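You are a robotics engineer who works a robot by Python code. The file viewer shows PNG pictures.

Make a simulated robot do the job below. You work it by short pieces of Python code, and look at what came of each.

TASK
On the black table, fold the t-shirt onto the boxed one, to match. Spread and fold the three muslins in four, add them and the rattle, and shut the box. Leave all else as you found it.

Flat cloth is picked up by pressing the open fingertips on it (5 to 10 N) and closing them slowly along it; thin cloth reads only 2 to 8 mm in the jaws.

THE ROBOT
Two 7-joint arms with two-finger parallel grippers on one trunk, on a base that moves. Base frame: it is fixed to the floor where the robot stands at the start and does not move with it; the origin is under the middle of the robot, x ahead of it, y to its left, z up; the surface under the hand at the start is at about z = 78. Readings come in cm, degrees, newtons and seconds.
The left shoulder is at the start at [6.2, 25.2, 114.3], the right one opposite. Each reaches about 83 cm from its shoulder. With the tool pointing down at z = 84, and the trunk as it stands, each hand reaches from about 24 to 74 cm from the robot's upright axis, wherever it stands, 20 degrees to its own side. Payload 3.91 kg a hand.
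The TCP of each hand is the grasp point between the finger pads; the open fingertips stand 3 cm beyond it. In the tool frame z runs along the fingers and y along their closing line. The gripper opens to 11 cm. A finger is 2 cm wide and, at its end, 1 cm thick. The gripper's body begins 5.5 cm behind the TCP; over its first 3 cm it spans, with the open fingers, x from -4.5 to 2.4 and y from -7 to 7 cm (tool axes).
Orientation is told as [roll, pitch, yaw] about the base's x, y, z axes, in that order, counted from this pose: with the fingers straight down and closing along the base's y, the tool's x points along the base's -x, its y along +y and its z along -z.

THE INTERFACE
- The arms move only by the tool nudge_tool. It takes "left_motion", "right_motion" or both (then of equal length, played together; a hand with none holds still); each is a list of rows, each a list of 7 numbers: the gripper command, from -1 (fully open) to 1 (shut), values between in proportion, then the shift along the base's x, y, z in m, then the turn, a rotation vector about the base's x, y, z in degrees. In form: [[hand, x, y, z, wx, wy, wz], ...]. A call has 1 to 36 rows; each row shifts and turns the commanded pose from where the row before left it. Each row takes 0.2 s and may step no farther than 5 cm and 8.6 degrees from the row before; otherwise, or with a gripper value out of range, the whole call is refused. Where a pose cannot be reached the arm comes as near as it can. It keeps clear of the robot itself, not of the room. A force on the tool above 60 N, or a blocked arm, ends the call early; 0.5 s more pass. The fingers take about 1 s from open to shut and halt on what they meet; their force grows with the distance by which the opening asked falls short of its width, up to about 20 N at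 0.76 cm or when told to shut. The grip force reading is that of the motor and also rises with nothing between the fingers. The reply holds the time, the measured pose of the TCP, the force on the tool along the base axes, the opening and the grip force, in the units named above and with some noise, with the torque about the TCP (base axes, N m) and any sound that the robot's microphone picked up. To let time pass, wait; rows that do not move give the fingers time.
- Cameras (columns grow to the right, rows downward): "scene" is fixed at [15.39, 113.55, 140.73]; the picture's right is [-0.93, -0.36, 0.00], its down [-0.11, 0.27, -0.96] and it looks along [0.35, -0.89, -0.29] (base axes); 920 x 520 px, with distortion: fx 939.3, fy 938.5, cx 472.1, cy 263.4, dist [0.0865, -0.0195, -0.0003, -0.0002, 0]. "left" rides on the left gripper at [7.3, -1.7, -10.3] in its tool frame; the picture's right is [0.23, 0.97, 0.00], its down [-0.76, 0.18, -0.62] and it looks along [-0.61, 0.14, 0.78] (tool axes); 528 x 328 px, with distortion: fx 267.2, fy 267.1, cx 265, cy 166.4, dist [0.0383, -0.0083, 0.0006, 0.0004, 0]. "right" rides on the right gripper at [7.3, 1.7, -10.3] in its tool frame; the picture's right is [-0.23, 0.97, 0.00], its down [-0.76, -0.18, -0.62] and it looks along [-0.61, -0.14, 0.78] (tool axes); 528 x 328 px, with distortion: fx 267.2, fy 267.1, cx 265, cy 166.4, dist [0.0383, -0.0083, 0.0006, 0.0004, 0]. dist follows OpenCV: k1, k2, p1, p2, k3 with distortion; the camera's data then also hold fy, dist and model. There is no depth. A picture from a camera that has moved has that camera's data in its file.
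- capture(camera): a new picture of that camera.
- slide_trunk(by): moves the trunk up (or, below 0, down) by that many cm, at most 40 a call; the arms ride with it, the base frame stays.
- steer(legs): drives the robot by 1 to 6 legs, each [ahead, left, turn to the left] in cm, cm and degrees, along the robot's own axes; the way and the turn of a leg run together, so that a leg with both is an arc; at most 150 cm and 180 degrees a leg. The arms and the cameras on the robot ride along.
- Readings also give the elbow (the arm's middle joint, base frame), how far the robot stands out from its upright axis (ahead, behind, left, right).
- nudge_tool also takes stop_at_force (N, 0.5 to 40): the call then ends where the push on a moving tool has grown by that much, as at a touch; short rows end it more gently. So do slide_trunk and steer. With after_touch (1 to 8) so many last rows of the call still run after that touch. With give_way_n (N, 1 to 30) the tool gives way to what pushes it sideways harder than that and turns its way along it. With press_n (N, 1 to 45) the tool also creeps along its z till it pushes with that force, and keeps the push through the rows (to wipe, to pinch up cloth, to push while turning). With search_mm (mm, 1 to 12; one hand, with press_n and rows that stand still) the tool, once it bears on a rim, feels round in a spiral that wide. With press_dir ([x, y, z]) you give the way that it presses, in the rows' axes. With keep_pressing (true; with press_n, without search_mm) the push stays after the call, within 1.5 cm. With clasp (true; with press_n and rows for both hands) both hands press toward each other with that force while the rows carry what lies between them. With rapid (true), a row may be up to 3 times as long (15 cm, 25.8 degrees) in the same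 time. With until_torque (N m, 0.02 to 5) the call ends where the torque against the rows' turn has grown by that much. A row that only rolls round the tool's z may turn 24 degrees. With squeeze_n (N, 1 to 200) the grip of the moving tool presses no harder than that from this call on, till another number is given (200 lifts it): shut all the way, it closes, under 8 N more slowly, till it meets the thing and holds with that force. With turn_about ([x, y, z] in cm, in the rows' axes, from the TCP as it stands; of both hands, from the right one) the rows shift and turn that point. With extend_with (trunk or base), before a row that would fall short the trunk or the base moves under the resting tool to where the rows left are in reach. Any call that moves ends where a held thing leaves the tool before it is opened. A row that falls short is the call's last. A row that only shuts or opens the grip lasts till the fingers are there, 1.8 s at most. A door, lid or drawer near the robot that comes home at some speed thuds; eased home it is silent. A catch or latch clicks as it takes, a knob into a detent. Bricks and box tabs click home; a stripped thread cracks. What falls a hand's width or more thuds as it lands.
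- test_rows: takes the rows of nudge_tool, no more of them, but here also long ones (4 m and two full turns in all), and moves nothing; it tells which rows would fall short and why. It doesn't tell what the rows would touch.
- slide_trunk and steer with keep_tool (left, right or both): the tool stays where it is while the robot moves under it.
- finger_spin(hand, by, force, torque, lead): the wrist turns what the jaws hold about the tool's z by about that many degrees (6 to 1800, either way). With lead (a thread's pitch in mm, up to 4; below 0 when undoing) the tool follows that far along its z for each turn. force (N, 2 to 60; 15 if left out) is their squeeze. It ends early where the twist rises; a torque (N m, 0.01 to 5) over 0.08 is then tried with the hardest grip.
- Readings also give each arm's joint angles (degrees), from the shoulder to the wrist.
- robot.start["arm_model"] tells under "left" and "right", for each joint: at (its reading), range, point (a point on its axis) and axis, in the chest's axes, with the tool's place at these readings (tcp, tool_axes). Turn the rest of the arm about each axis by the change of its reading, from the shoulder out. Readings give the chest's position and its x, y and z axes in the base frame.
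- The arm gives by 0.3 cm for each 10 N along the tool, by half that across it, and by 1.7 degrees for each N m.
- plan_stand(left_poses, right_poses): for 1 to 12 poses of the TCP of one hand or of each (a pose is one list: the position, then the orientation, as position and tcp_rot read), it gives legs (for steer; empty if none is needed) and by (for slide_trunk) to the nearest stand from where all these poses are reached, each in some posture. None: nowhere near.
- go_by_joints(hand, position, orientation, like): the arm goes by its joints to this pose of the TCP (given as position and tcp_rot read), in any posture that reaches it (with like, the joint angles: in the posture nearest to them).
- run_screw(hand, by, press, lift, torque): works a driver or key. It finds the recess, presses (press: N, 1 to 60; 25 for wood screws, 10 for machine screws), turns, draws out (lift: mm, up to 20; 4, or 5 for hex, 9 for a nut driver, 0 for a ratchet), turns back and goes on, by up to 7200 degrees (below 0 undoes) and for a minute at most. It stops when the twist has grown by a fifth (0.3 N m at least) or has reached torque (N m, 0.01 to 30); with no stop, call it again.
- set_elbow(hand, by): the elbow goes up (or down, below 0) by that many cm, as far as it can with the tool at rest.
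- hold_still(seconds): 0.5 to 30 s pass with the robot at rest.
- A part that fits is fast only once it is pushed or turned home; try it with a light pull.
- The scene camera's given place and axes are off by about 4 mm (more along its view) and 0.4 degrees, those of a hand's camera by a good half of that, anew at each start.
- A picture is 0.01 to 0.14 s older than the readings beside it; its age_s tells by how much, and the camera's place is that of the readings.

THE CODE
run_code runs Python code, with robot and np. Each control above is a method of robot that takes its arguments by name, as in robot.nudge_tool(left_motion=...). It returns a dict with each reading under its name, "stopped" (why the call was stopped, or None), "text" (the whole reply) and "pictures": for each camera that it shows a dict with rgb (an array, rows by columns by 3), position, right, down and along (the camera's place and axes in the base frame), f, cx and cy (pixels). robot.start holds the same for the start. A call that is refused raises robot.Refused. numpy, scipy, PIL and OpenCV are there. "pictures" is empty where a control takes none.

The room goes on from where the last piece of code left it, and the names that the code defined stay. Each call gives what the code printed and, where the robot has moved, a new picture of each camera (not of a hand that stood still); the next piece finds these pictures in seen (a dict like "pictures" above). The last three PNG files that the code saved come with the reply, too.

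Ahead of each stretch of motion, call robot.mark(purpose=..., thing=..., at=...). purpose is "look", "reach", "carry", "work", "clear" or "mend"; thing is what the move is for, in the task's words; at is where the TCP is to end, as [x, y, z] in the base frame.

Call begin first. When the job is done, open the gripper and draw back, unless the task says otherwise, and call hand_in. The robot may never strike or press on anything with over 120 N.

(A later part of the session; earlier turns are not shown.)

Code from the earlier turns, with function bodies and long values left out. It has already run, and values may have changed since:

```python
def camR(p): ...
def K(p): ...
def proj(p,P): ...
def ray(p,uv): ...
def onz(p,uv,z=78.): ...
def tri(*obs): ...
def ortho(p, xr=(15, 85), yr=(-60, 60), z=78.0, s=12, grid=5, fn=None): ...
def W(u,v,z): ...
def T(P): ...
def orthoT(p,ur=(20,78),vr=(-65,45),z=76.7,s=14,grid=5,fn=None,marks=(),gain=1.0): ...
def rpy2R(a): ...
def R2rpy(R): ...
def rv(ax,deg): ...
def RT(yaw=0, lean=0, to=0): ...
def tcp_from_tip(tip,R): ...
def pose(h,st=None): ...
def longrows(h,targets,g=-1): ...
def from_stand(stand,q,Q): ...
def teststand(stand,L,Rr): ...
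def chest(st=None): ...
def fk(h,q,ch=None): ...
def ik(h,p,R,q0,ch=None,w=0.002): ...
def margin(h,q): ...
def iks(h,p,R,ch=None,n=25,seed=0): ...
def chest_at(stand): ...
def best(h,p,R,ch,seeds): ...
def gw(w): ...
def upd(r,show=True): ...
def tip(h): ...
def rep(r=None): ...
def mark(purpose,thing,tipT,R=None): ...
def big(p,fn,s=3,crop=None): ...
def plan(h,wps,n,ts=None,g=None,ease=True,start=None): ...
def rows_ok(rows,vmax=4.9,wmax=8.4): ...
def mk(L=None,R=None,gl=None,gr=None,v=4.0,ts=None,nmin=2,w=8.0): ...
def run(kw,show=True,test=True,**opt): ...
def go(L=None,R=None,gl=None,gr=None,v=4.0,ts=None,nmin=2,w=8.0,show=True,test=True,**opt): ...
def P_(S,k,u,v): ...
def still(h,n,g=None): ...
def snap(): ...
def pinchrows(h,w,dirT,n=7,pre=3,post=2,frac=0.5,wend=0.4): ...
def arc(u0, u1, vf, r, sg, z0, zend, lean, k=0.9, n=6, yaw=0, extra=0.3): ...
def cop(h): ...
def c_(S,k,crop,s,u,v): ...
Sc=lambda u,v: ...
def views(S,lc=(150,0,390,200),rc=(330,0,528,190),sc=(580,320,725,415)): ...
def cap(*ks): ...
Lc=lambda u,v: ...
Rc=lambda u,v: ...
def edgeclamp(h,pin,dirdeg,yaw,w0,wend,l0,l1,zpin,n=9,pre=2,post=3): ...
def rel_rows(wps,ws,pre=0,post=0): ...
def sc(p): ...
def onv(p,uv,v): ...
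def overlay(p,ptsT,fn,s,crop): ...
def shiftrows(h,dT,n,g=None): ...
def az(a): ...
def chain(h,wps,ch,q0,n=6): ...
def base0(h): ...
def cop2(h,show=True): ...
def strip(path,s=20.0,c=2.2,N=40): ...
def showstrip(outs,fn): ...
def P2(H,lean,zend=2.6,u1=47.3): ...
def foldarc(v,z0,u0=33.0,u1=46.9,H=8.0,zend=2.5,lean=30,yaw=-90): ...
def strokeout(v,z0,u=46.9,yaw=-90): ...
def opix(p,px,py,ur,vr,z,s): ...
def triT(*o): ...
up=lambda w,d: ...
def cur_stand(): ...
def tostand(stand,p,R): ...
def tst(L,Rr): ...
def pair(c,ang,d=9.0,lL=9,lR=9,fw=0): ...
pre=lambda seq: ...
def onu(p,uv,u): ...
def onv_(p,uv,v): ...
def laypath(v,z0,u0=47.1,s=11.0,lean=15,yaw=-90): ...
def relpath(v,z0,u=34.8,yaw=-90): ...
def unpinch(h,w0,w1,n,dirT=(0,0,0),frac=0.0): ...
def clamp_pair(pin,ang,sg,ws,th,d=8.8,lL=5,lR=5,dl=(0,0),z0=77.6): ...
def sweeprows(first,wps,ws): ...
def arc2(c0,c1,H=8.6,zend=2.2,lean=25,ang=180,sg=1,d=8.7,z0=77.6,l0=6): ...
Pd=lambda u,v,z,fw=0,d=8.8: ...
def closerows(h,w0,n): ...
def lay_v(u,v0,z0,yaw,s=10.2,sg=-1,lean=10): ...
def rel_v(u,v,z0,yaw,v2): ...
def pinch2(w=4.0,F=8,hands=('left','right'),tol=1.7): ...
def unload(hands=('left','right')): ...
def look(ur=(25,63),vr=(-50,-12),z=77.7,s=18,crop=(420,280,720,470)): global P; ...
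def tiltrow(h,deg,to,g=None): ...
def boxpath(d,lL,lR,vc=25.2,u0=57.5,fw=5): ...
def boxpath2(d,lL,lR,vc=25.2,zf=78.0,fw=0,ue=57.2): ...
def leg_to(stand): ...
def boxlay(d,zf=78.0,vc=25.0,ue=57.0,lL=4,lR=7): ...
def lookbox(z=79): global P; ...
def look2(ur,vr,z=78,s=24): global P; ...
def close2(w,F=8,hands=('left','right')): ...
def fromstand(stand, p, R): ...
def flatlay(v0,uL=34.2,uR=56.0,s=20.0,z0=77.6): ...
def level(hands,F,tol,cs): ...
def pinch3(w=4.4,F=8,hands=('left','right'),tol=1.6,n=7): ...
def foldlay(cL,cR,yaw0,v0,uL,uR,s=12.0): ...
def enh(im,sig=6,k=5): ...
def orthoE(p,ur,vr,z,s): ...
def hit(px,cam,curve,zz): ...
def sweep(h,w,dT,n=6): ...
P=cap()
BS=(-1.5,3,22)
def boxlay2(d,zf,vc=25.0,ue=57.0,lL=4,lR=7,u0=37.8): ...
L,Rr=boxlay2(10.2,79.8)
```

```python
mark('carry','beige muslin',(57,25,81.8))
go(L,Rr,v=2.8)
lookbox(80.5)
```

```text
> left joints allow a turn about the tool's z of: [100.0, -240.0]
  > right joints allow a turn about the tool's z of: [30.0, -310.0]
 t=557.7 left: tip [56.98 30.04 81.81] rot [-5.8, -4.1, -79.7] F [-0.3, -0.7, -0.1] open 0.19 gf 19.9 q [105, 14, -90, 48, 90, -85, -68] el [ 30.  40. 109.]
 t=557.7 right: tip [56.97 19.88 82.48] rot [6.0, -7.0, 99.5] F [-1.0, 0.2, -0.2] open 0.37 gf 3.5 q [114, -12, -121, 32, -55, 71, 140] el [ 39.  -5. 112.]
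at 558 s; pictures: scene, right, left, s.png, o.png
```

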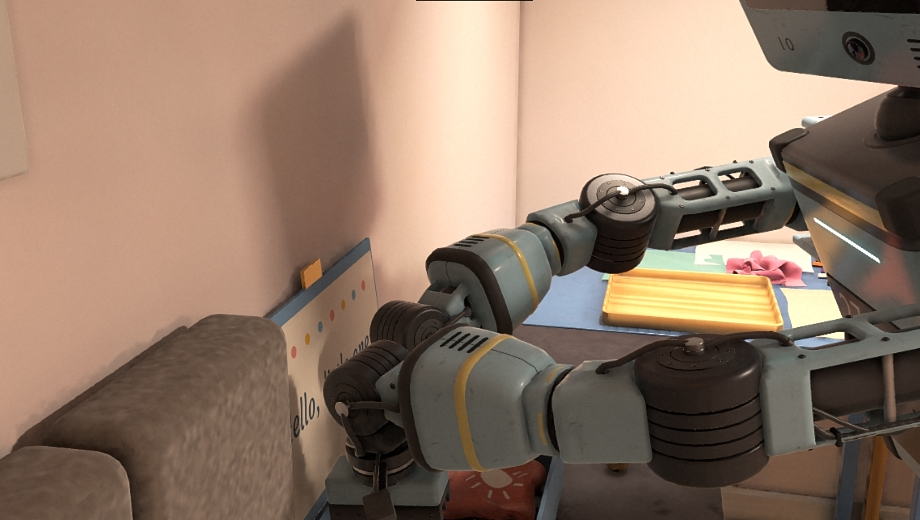

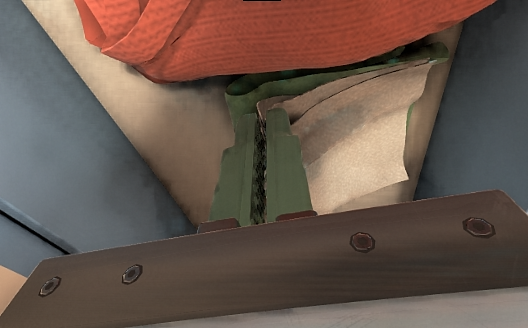

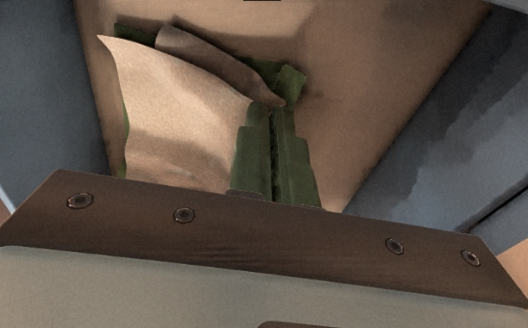

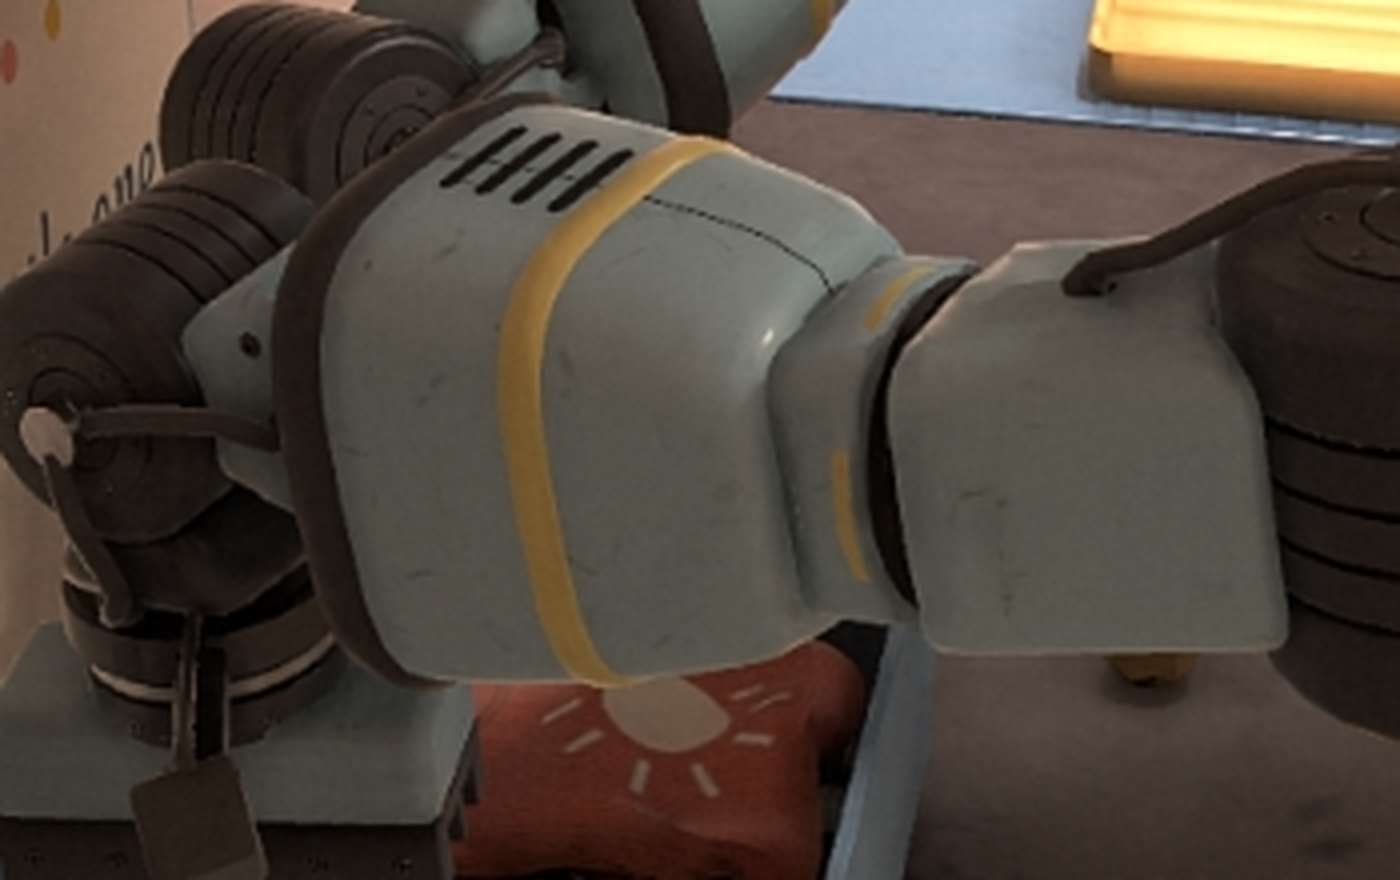

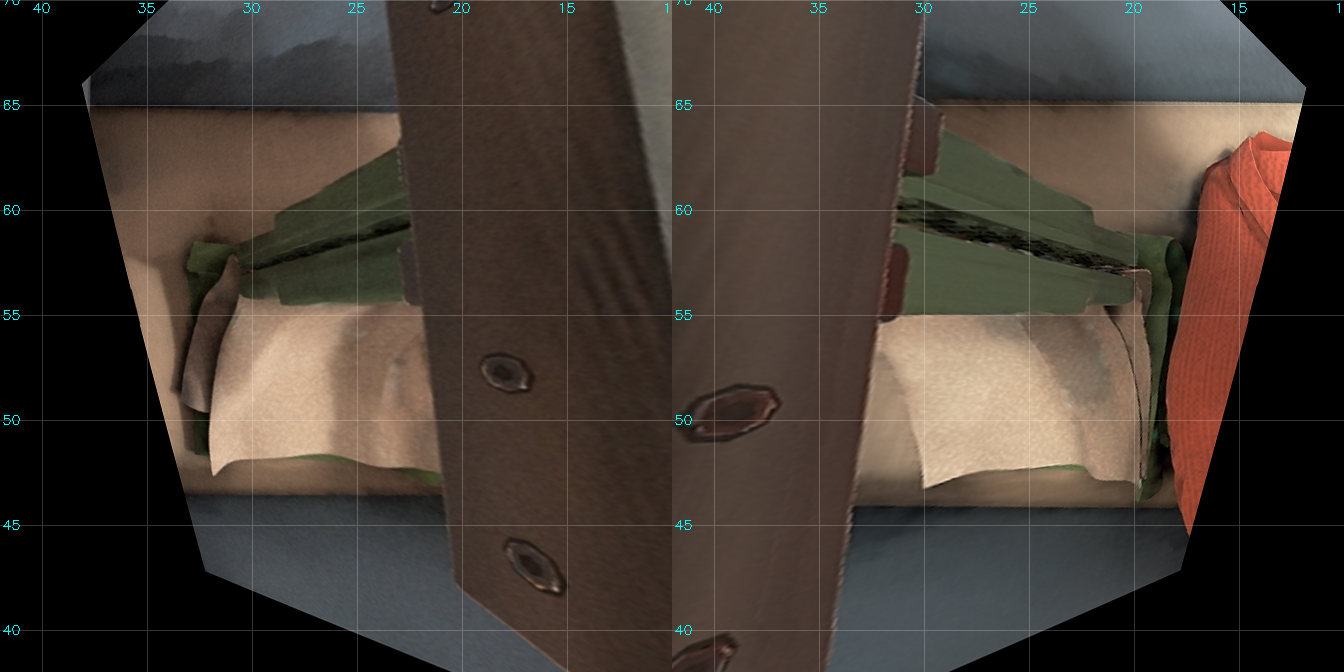

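```python
big(P['left'],'l.png',5,(80,0,340,200)); big(P['right'],'r.png',5,(200,30,470,230))
```

```text
at 558 s; pictures: l.png, r.png
```

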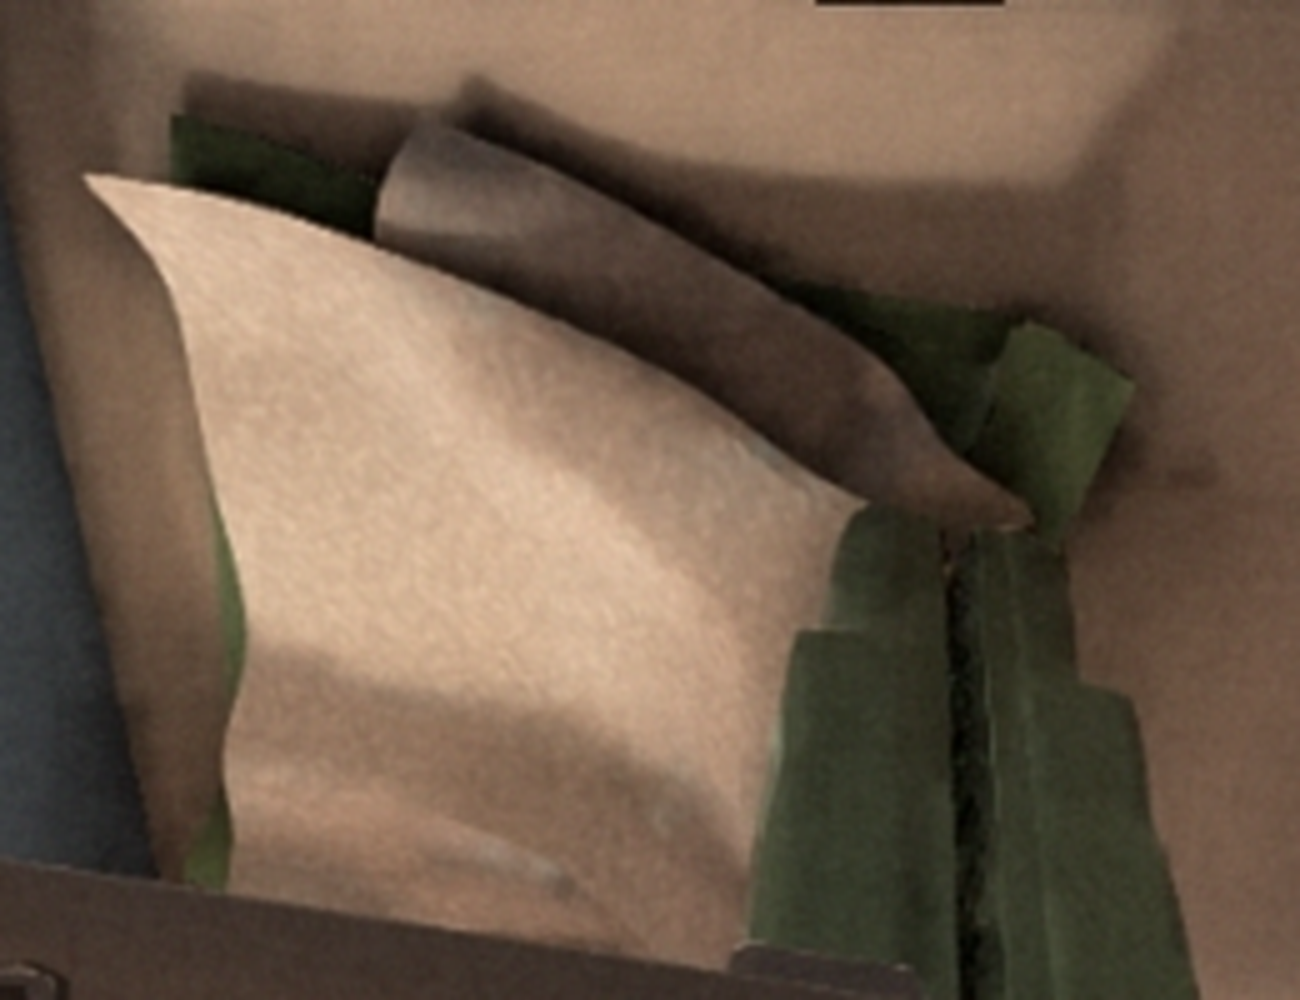

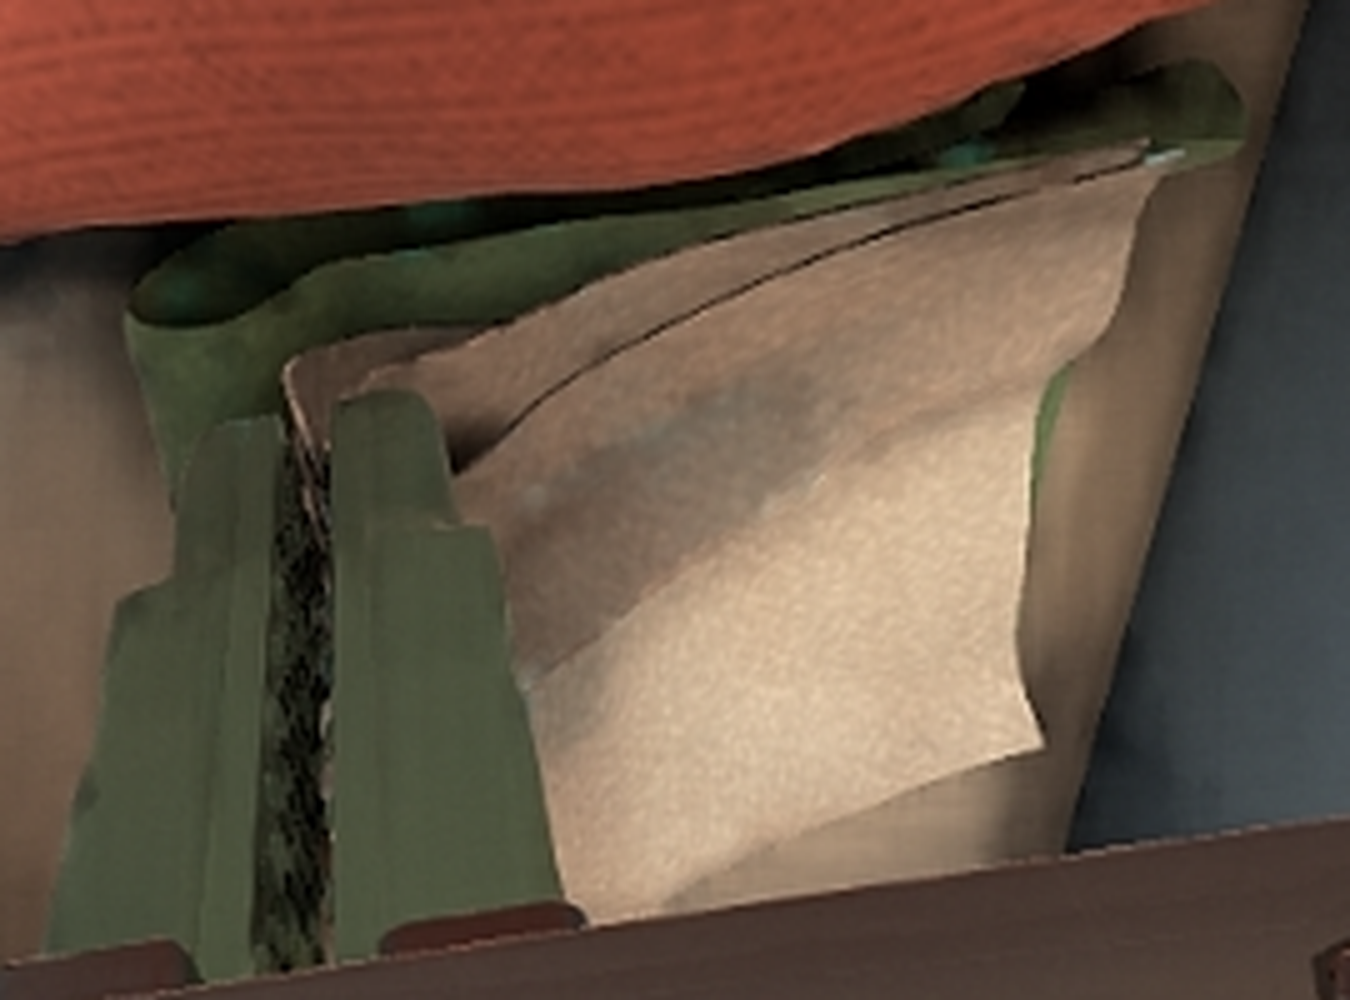

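```python
print(triT([(P['left'],(80+85/5,175/5)),(P['right'],(200+1043/5,30+747/5))]) if False else '')
print(T(np.array(P['left']['position'])),T(np.array(P['right']['position'])))
```

```text
[56.57975081 38.2968445  94.58      ] [56.51751511 10.99284247 94.89      ]
at 558 s; pictures: none, as the robot has not moved
```

```python
try:
    print(triT((P['left'],(80+85/5,175/5)),(P['right'],(200+1043/5,30+747/5))))
except Exception as e: print(e)
for z in (78,79,80,81,82):
    print(z,[T(onz(P['left'],(80+x/5,y/5),z)).round(1) for x,y in [(440,125),(378,220),(480,78),(175,117),(900,390)]])
```

```text
(array([46.42, 31.43, 79.89]), array([0.47, 0.47]))
78 [array([50.1, 32.5, 78. ]), array([49.3, 31.2, 78. ]), array([50.6, 33.1, 78. ]), array([47. , 31.7, 78. ]), array([56. , 30.9, 78. ])]
79 [array([50.5, 32.8, 79. ]), array([49.8, 31.6, 79. ]), array([51. , 33.4, 79. ]), array([47.6, 32.1, 79. ]), array([56.1, 31.3, 79. ])]
80 [array([50.9, 33.2, 80. ]), array([50.2, 32. , 80. ]), array([51.3, 33.7, 80. ]), array([48.1, 32.5, 80. ]), array([56.1, 31.8, 80. ])]
81 [array([51.3, 33.5, 81. ]), array([50.6, 32.5, 81. ]), array([51.7, 34. , 81. ]), array([48.7, 32.9, 81. ]), array([56.1, 32.2, 81. ])]
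82 [array([51.7, 33.9, 82. ]), array([51.1, 32.9, 82. ]), array([52. , 34.3, 82. ]), array([49.3, 33.3, 82. ]), array([56.2, 32.7, 82. ])]
at 558 s; pictures: none, as the robot has not moved
```

```python
ps=[pair((59.0,25,81.9),90,10.2,4,7,-1)]
print(tst([p[0] for p in ps],[p[1] for p in ps]))
mark('carry','beige muslin',(59,25,81.9))
go([p[0] for p in ps],[p[1] for p in ps],v=1.0,nmin=3)
lookbox(80.0); big(P['left'],'l.png',5,(60,0,340,200)); big(P['right'],'r.png',5,(200,30,470,230))
```

```text
every row is in reach
  > left joints allow a turn about the tool's z of: [100.0, -240.0]
  > right joints allow a turn about the tool's z of: [30.0, -310.0]
 t=558.8 left: tip [59.03 30.12 81.89] rot [-1.2, -3.9, -79.8] F [-0.3, -0.8, -0.1] open 0.19 gf 20.5 q [105, 13, -90, 47, 88, -81, -69] el [ 30.  40. 109.]
 t=558.8 right: tip [59.11 19.92 82.49] rot [0.8, -7.1, 99.7] F [-1.0, 0.3, -0.6] open 0.37 gf 3.6 q [114, -12, -123, 31, -57, 67, 140] el [ 39.  -5. 112.]
at 559 s; pictures: scene, right, left, o.png, l.png, r.png
```

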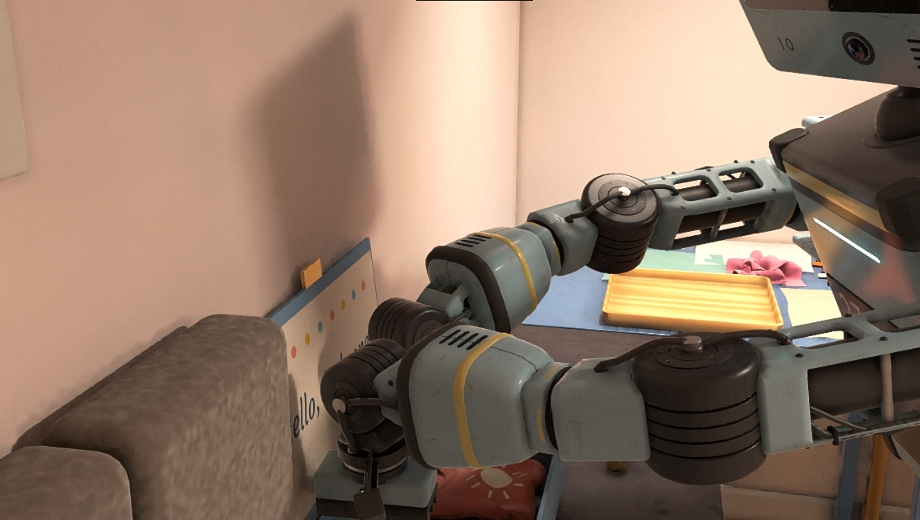

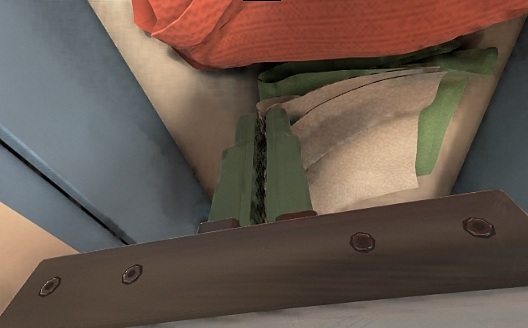

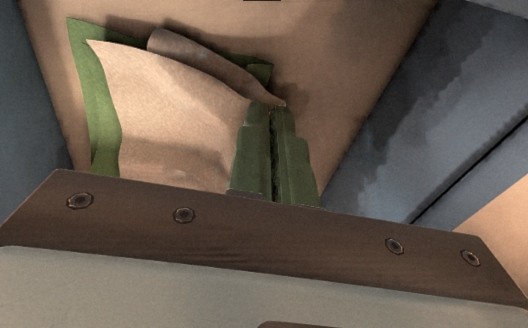

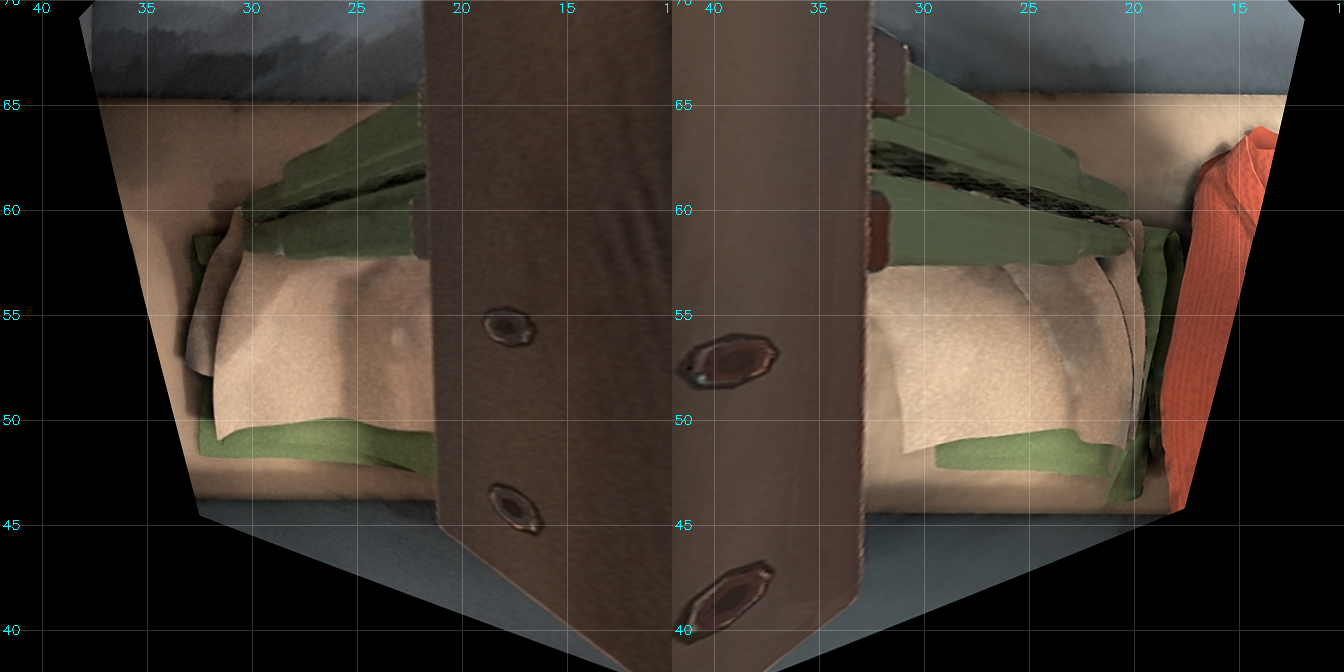

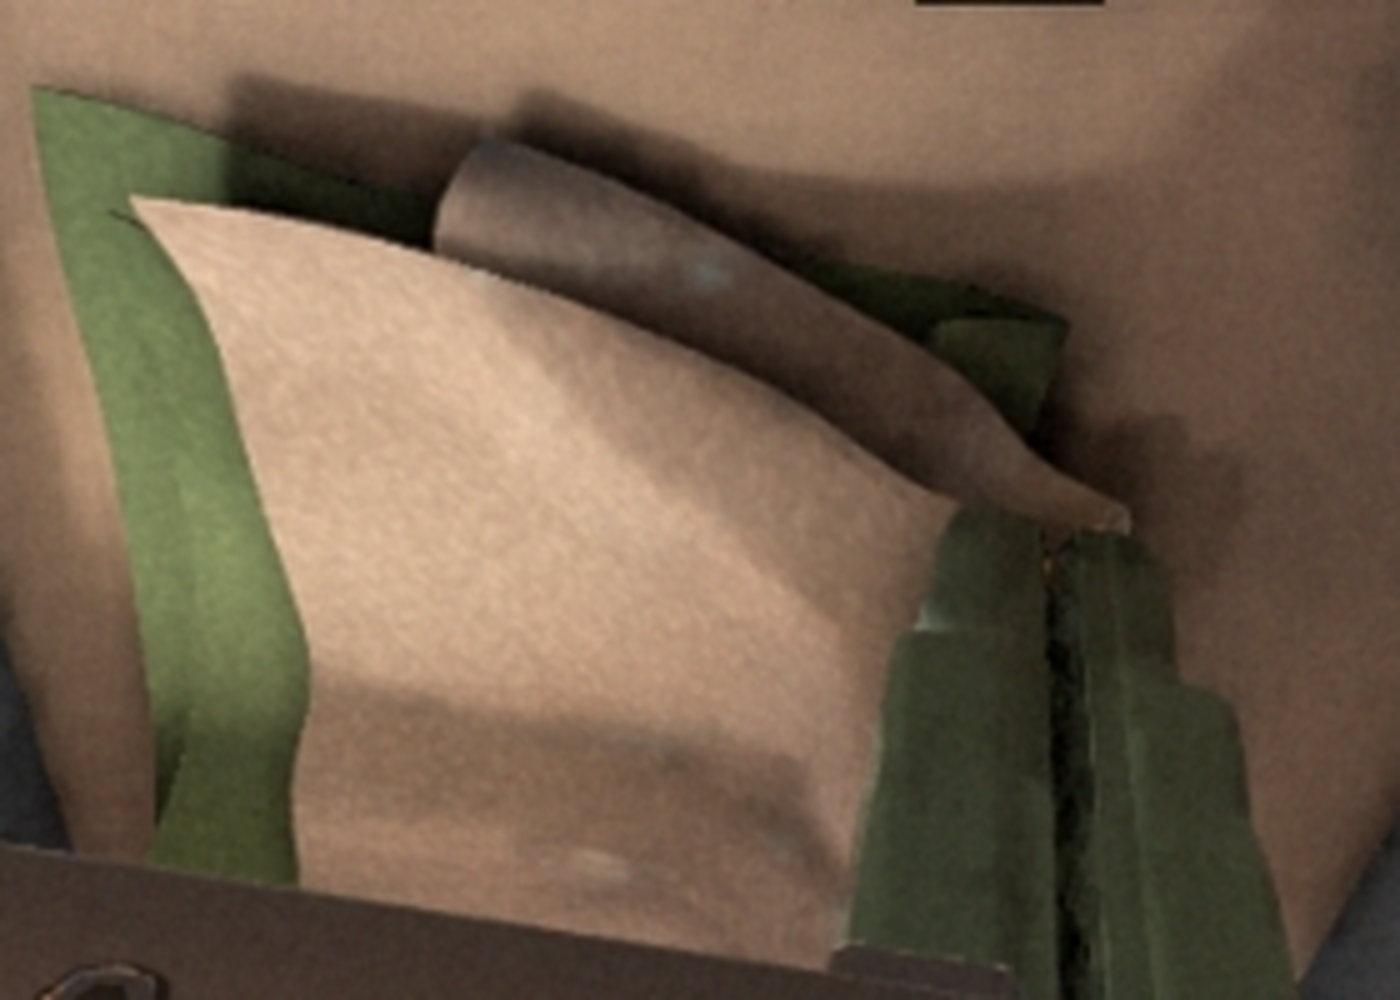

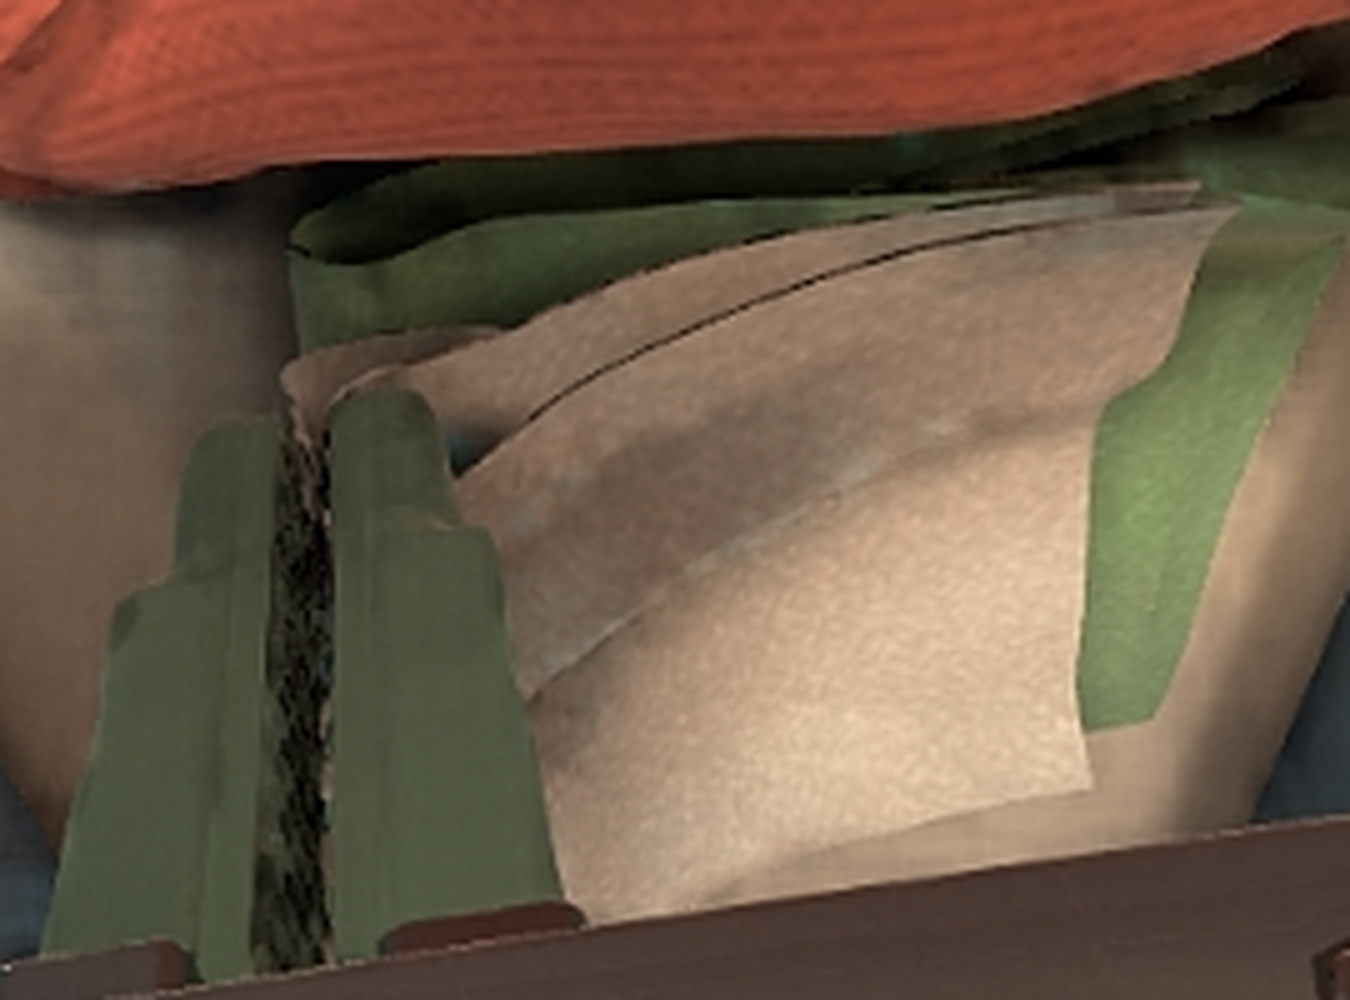

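```python
zf=79.8
ps=[pair(c,90,10.2,4,7,f) for c,f in [((59.1,25,zf+1.7),-1),((59.6,25,zf+2.0),0),((59.3,25,zf+4.5),0),((56.5,25,87.5),0)]]
g=[(0,0.3),(0.35,3.6),(1,3.6)]
mark('clear','beige muslin',(56.5,25,87.5))
go([p[0] for p in ps],[p[1] for p in ps],gl=g,gr=g,ts=[.2,.42,.68,1],nmin=10)
lookbox(80.5); big(P['left'],'l.png',3); big(P['right'],'r.png',3)
```

```text
> left joints allow a turn about the tool's z of: [110.0, -230.0]
  > right joints allow a turn about the tool's z of: [20.0, -320.0]
 t=561.2 left: tip [56.49 30.13 87.47] rot [0.2, -4.2, -79.7] F [-0.2, -0.6, -0.1] open 3.6 gf 0.0 q [110, 22, -90, 64, 90, -84, -60] el [ 29.  45. 112.]
 t=561.2 right: tip [56.44 19.83 87.95] rot [0.3, -6.9, 99.8] F [-0.6, 0.1, -0.5] open 3.59 gf 0.0 q [124, -6, -120, 51, -60, 66, 152] el [ 41.  -8. 118.]
at 561 s; pictures: scene, right, left, o.png, l.png, r.png
```

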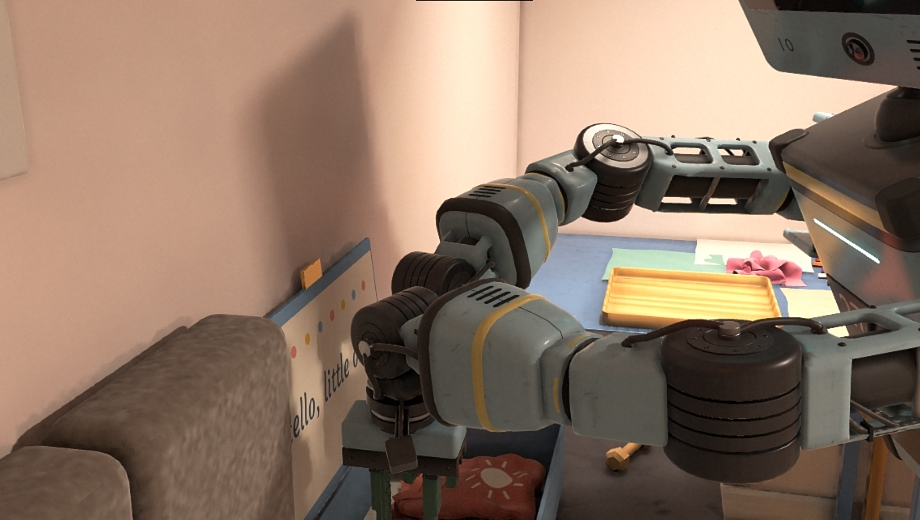

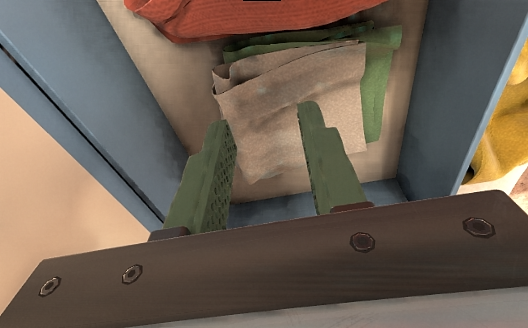

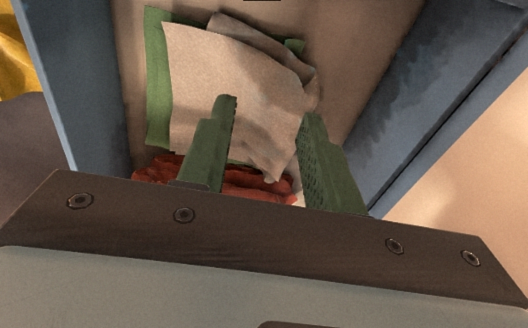

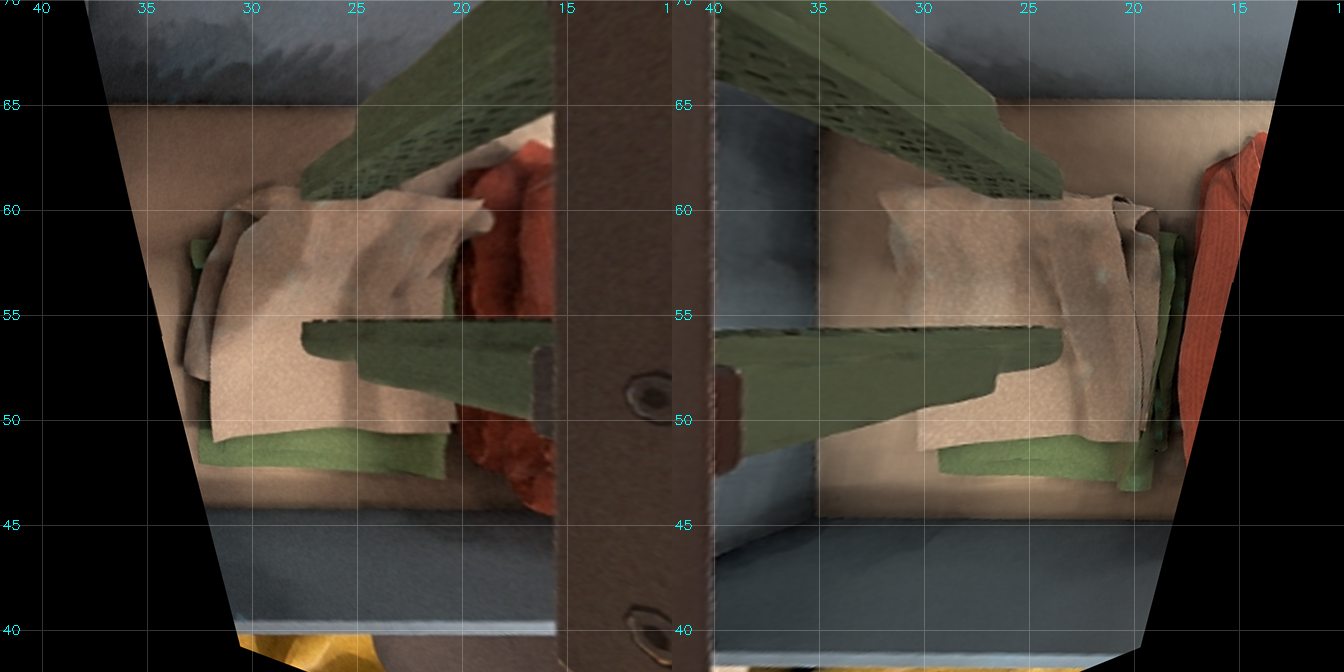

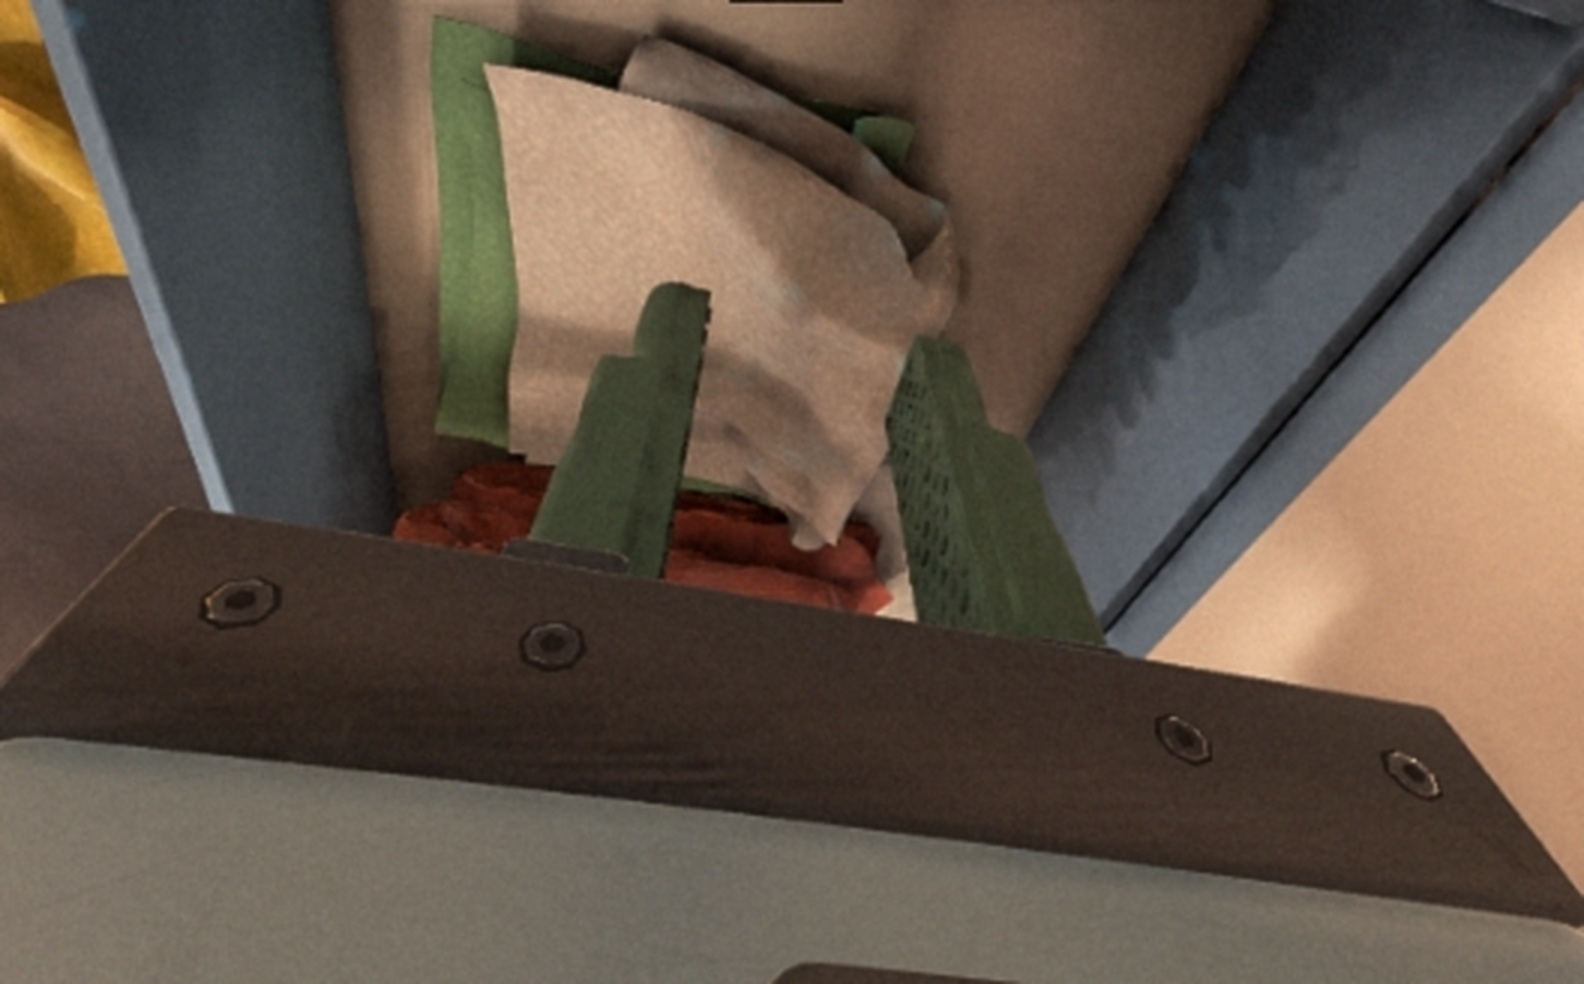

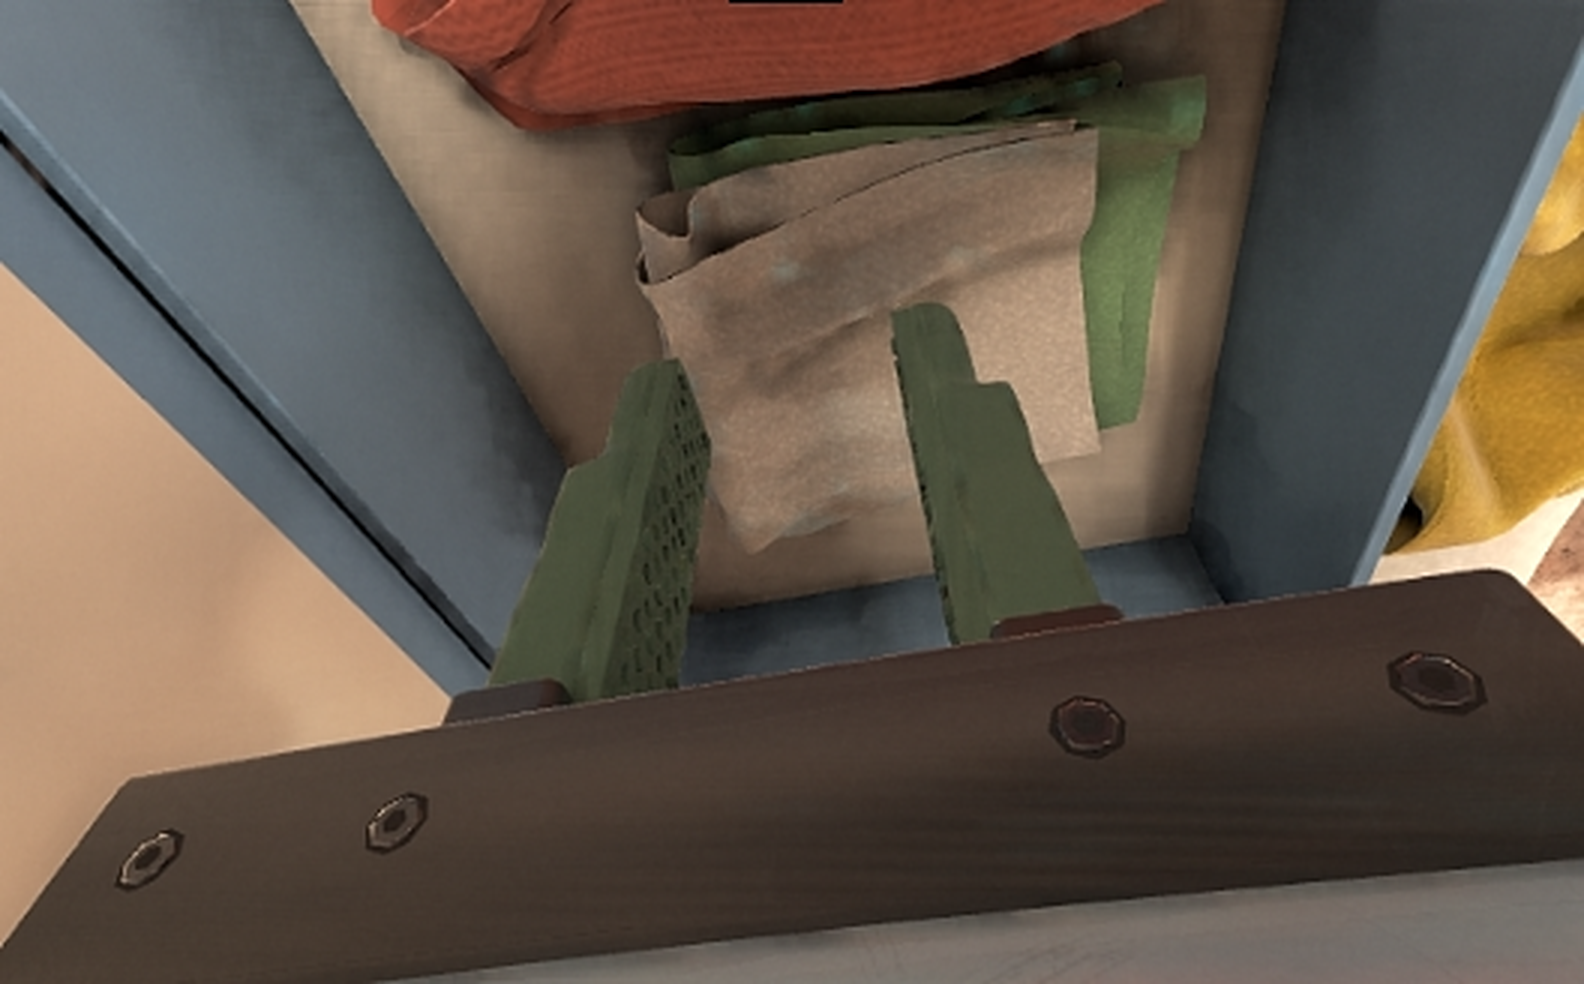

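```python
print(triT((P['left'],(832/3,545/3)),(P['right'],(640/3,282/3))), triT((P['left'],(485/3,65/3)),(P['right'],(1100/3,452/3))))
ps=[pair((51,24.5,90.5),108,11,3,4),pair((42,23.5,90.5),148,12.5,1,2),pair((34.2,23.5,85.0),180,13.4,0,0)]
L=[p[0] for p in ps]; Rr=[p[1] for p in ps]
print(tst(L,Rr))
```

```text
(array([60.17, 20.41, 82.06]), array([0.18, 0.18])) (array([48.45, 31.53, 79.88]), array([0.34, 0.34]))
every row is in reach
at 561 s; pictures: scene
```

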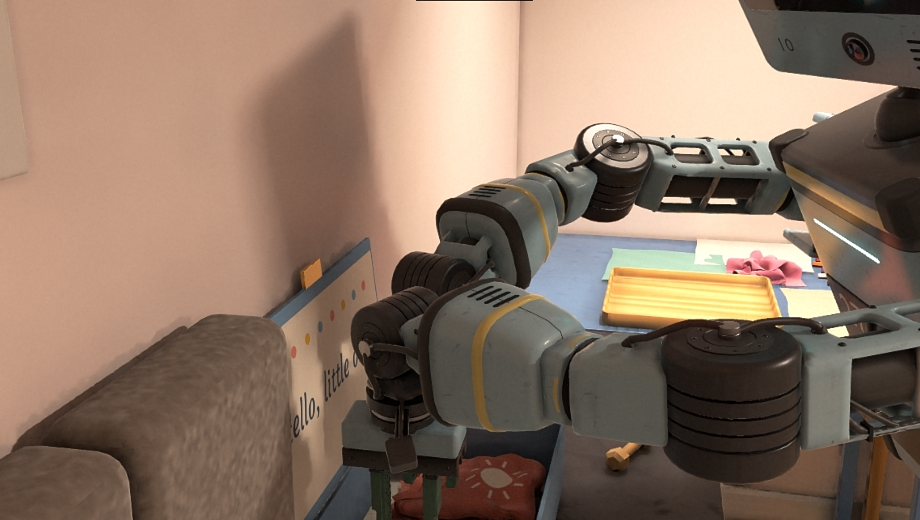

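```python
ps=[pair((51,24.5,90.3),108,11,3,4),pair((42.5,23.5,90.8),146,12.5,1,2),pair((35.6,23.3,89.6),174,13.2,0,0),pair((34.0,23.0,84.5),180,13.4,0,0)]
L=[p[0] for p in ps]; Rr=[p[1] for p in ps]
mark('reach','yellow muslin',(40.7,23,84.5))
go(L,Rr,gl=4.4,gr=4.4,v=3.5)
look2((21,46),(15,40),78,26)
```

```text
> left joints allow a turn about the tool's z of: [260.0, -90.0]
  > right joints allow a turn about the tool's z of: [80.0, -260.0]
 t=565.1 left: tip [27.25 23.03 84.48] rot [-0.2, 0.3, 9.5] F [-0.4, -0.3, -0.2] open 4.4 gf 0.1 q [105, 41, -97, 136, 74, -86, 84] el [ 21.  53. 109.]
 t=565.1 right: tip [40.66 23.03 85.14] rot [0.0, 0.0, -170.1] F [-0.7, 0.0, -0.4] open 4.39 gf 0.1 q [124, -10, -115, 76, -75, 67, 94] el [ 40.  -6. 118.]
at 565 s; pictures: scene, right, left, o.png, l.png, r.png
```

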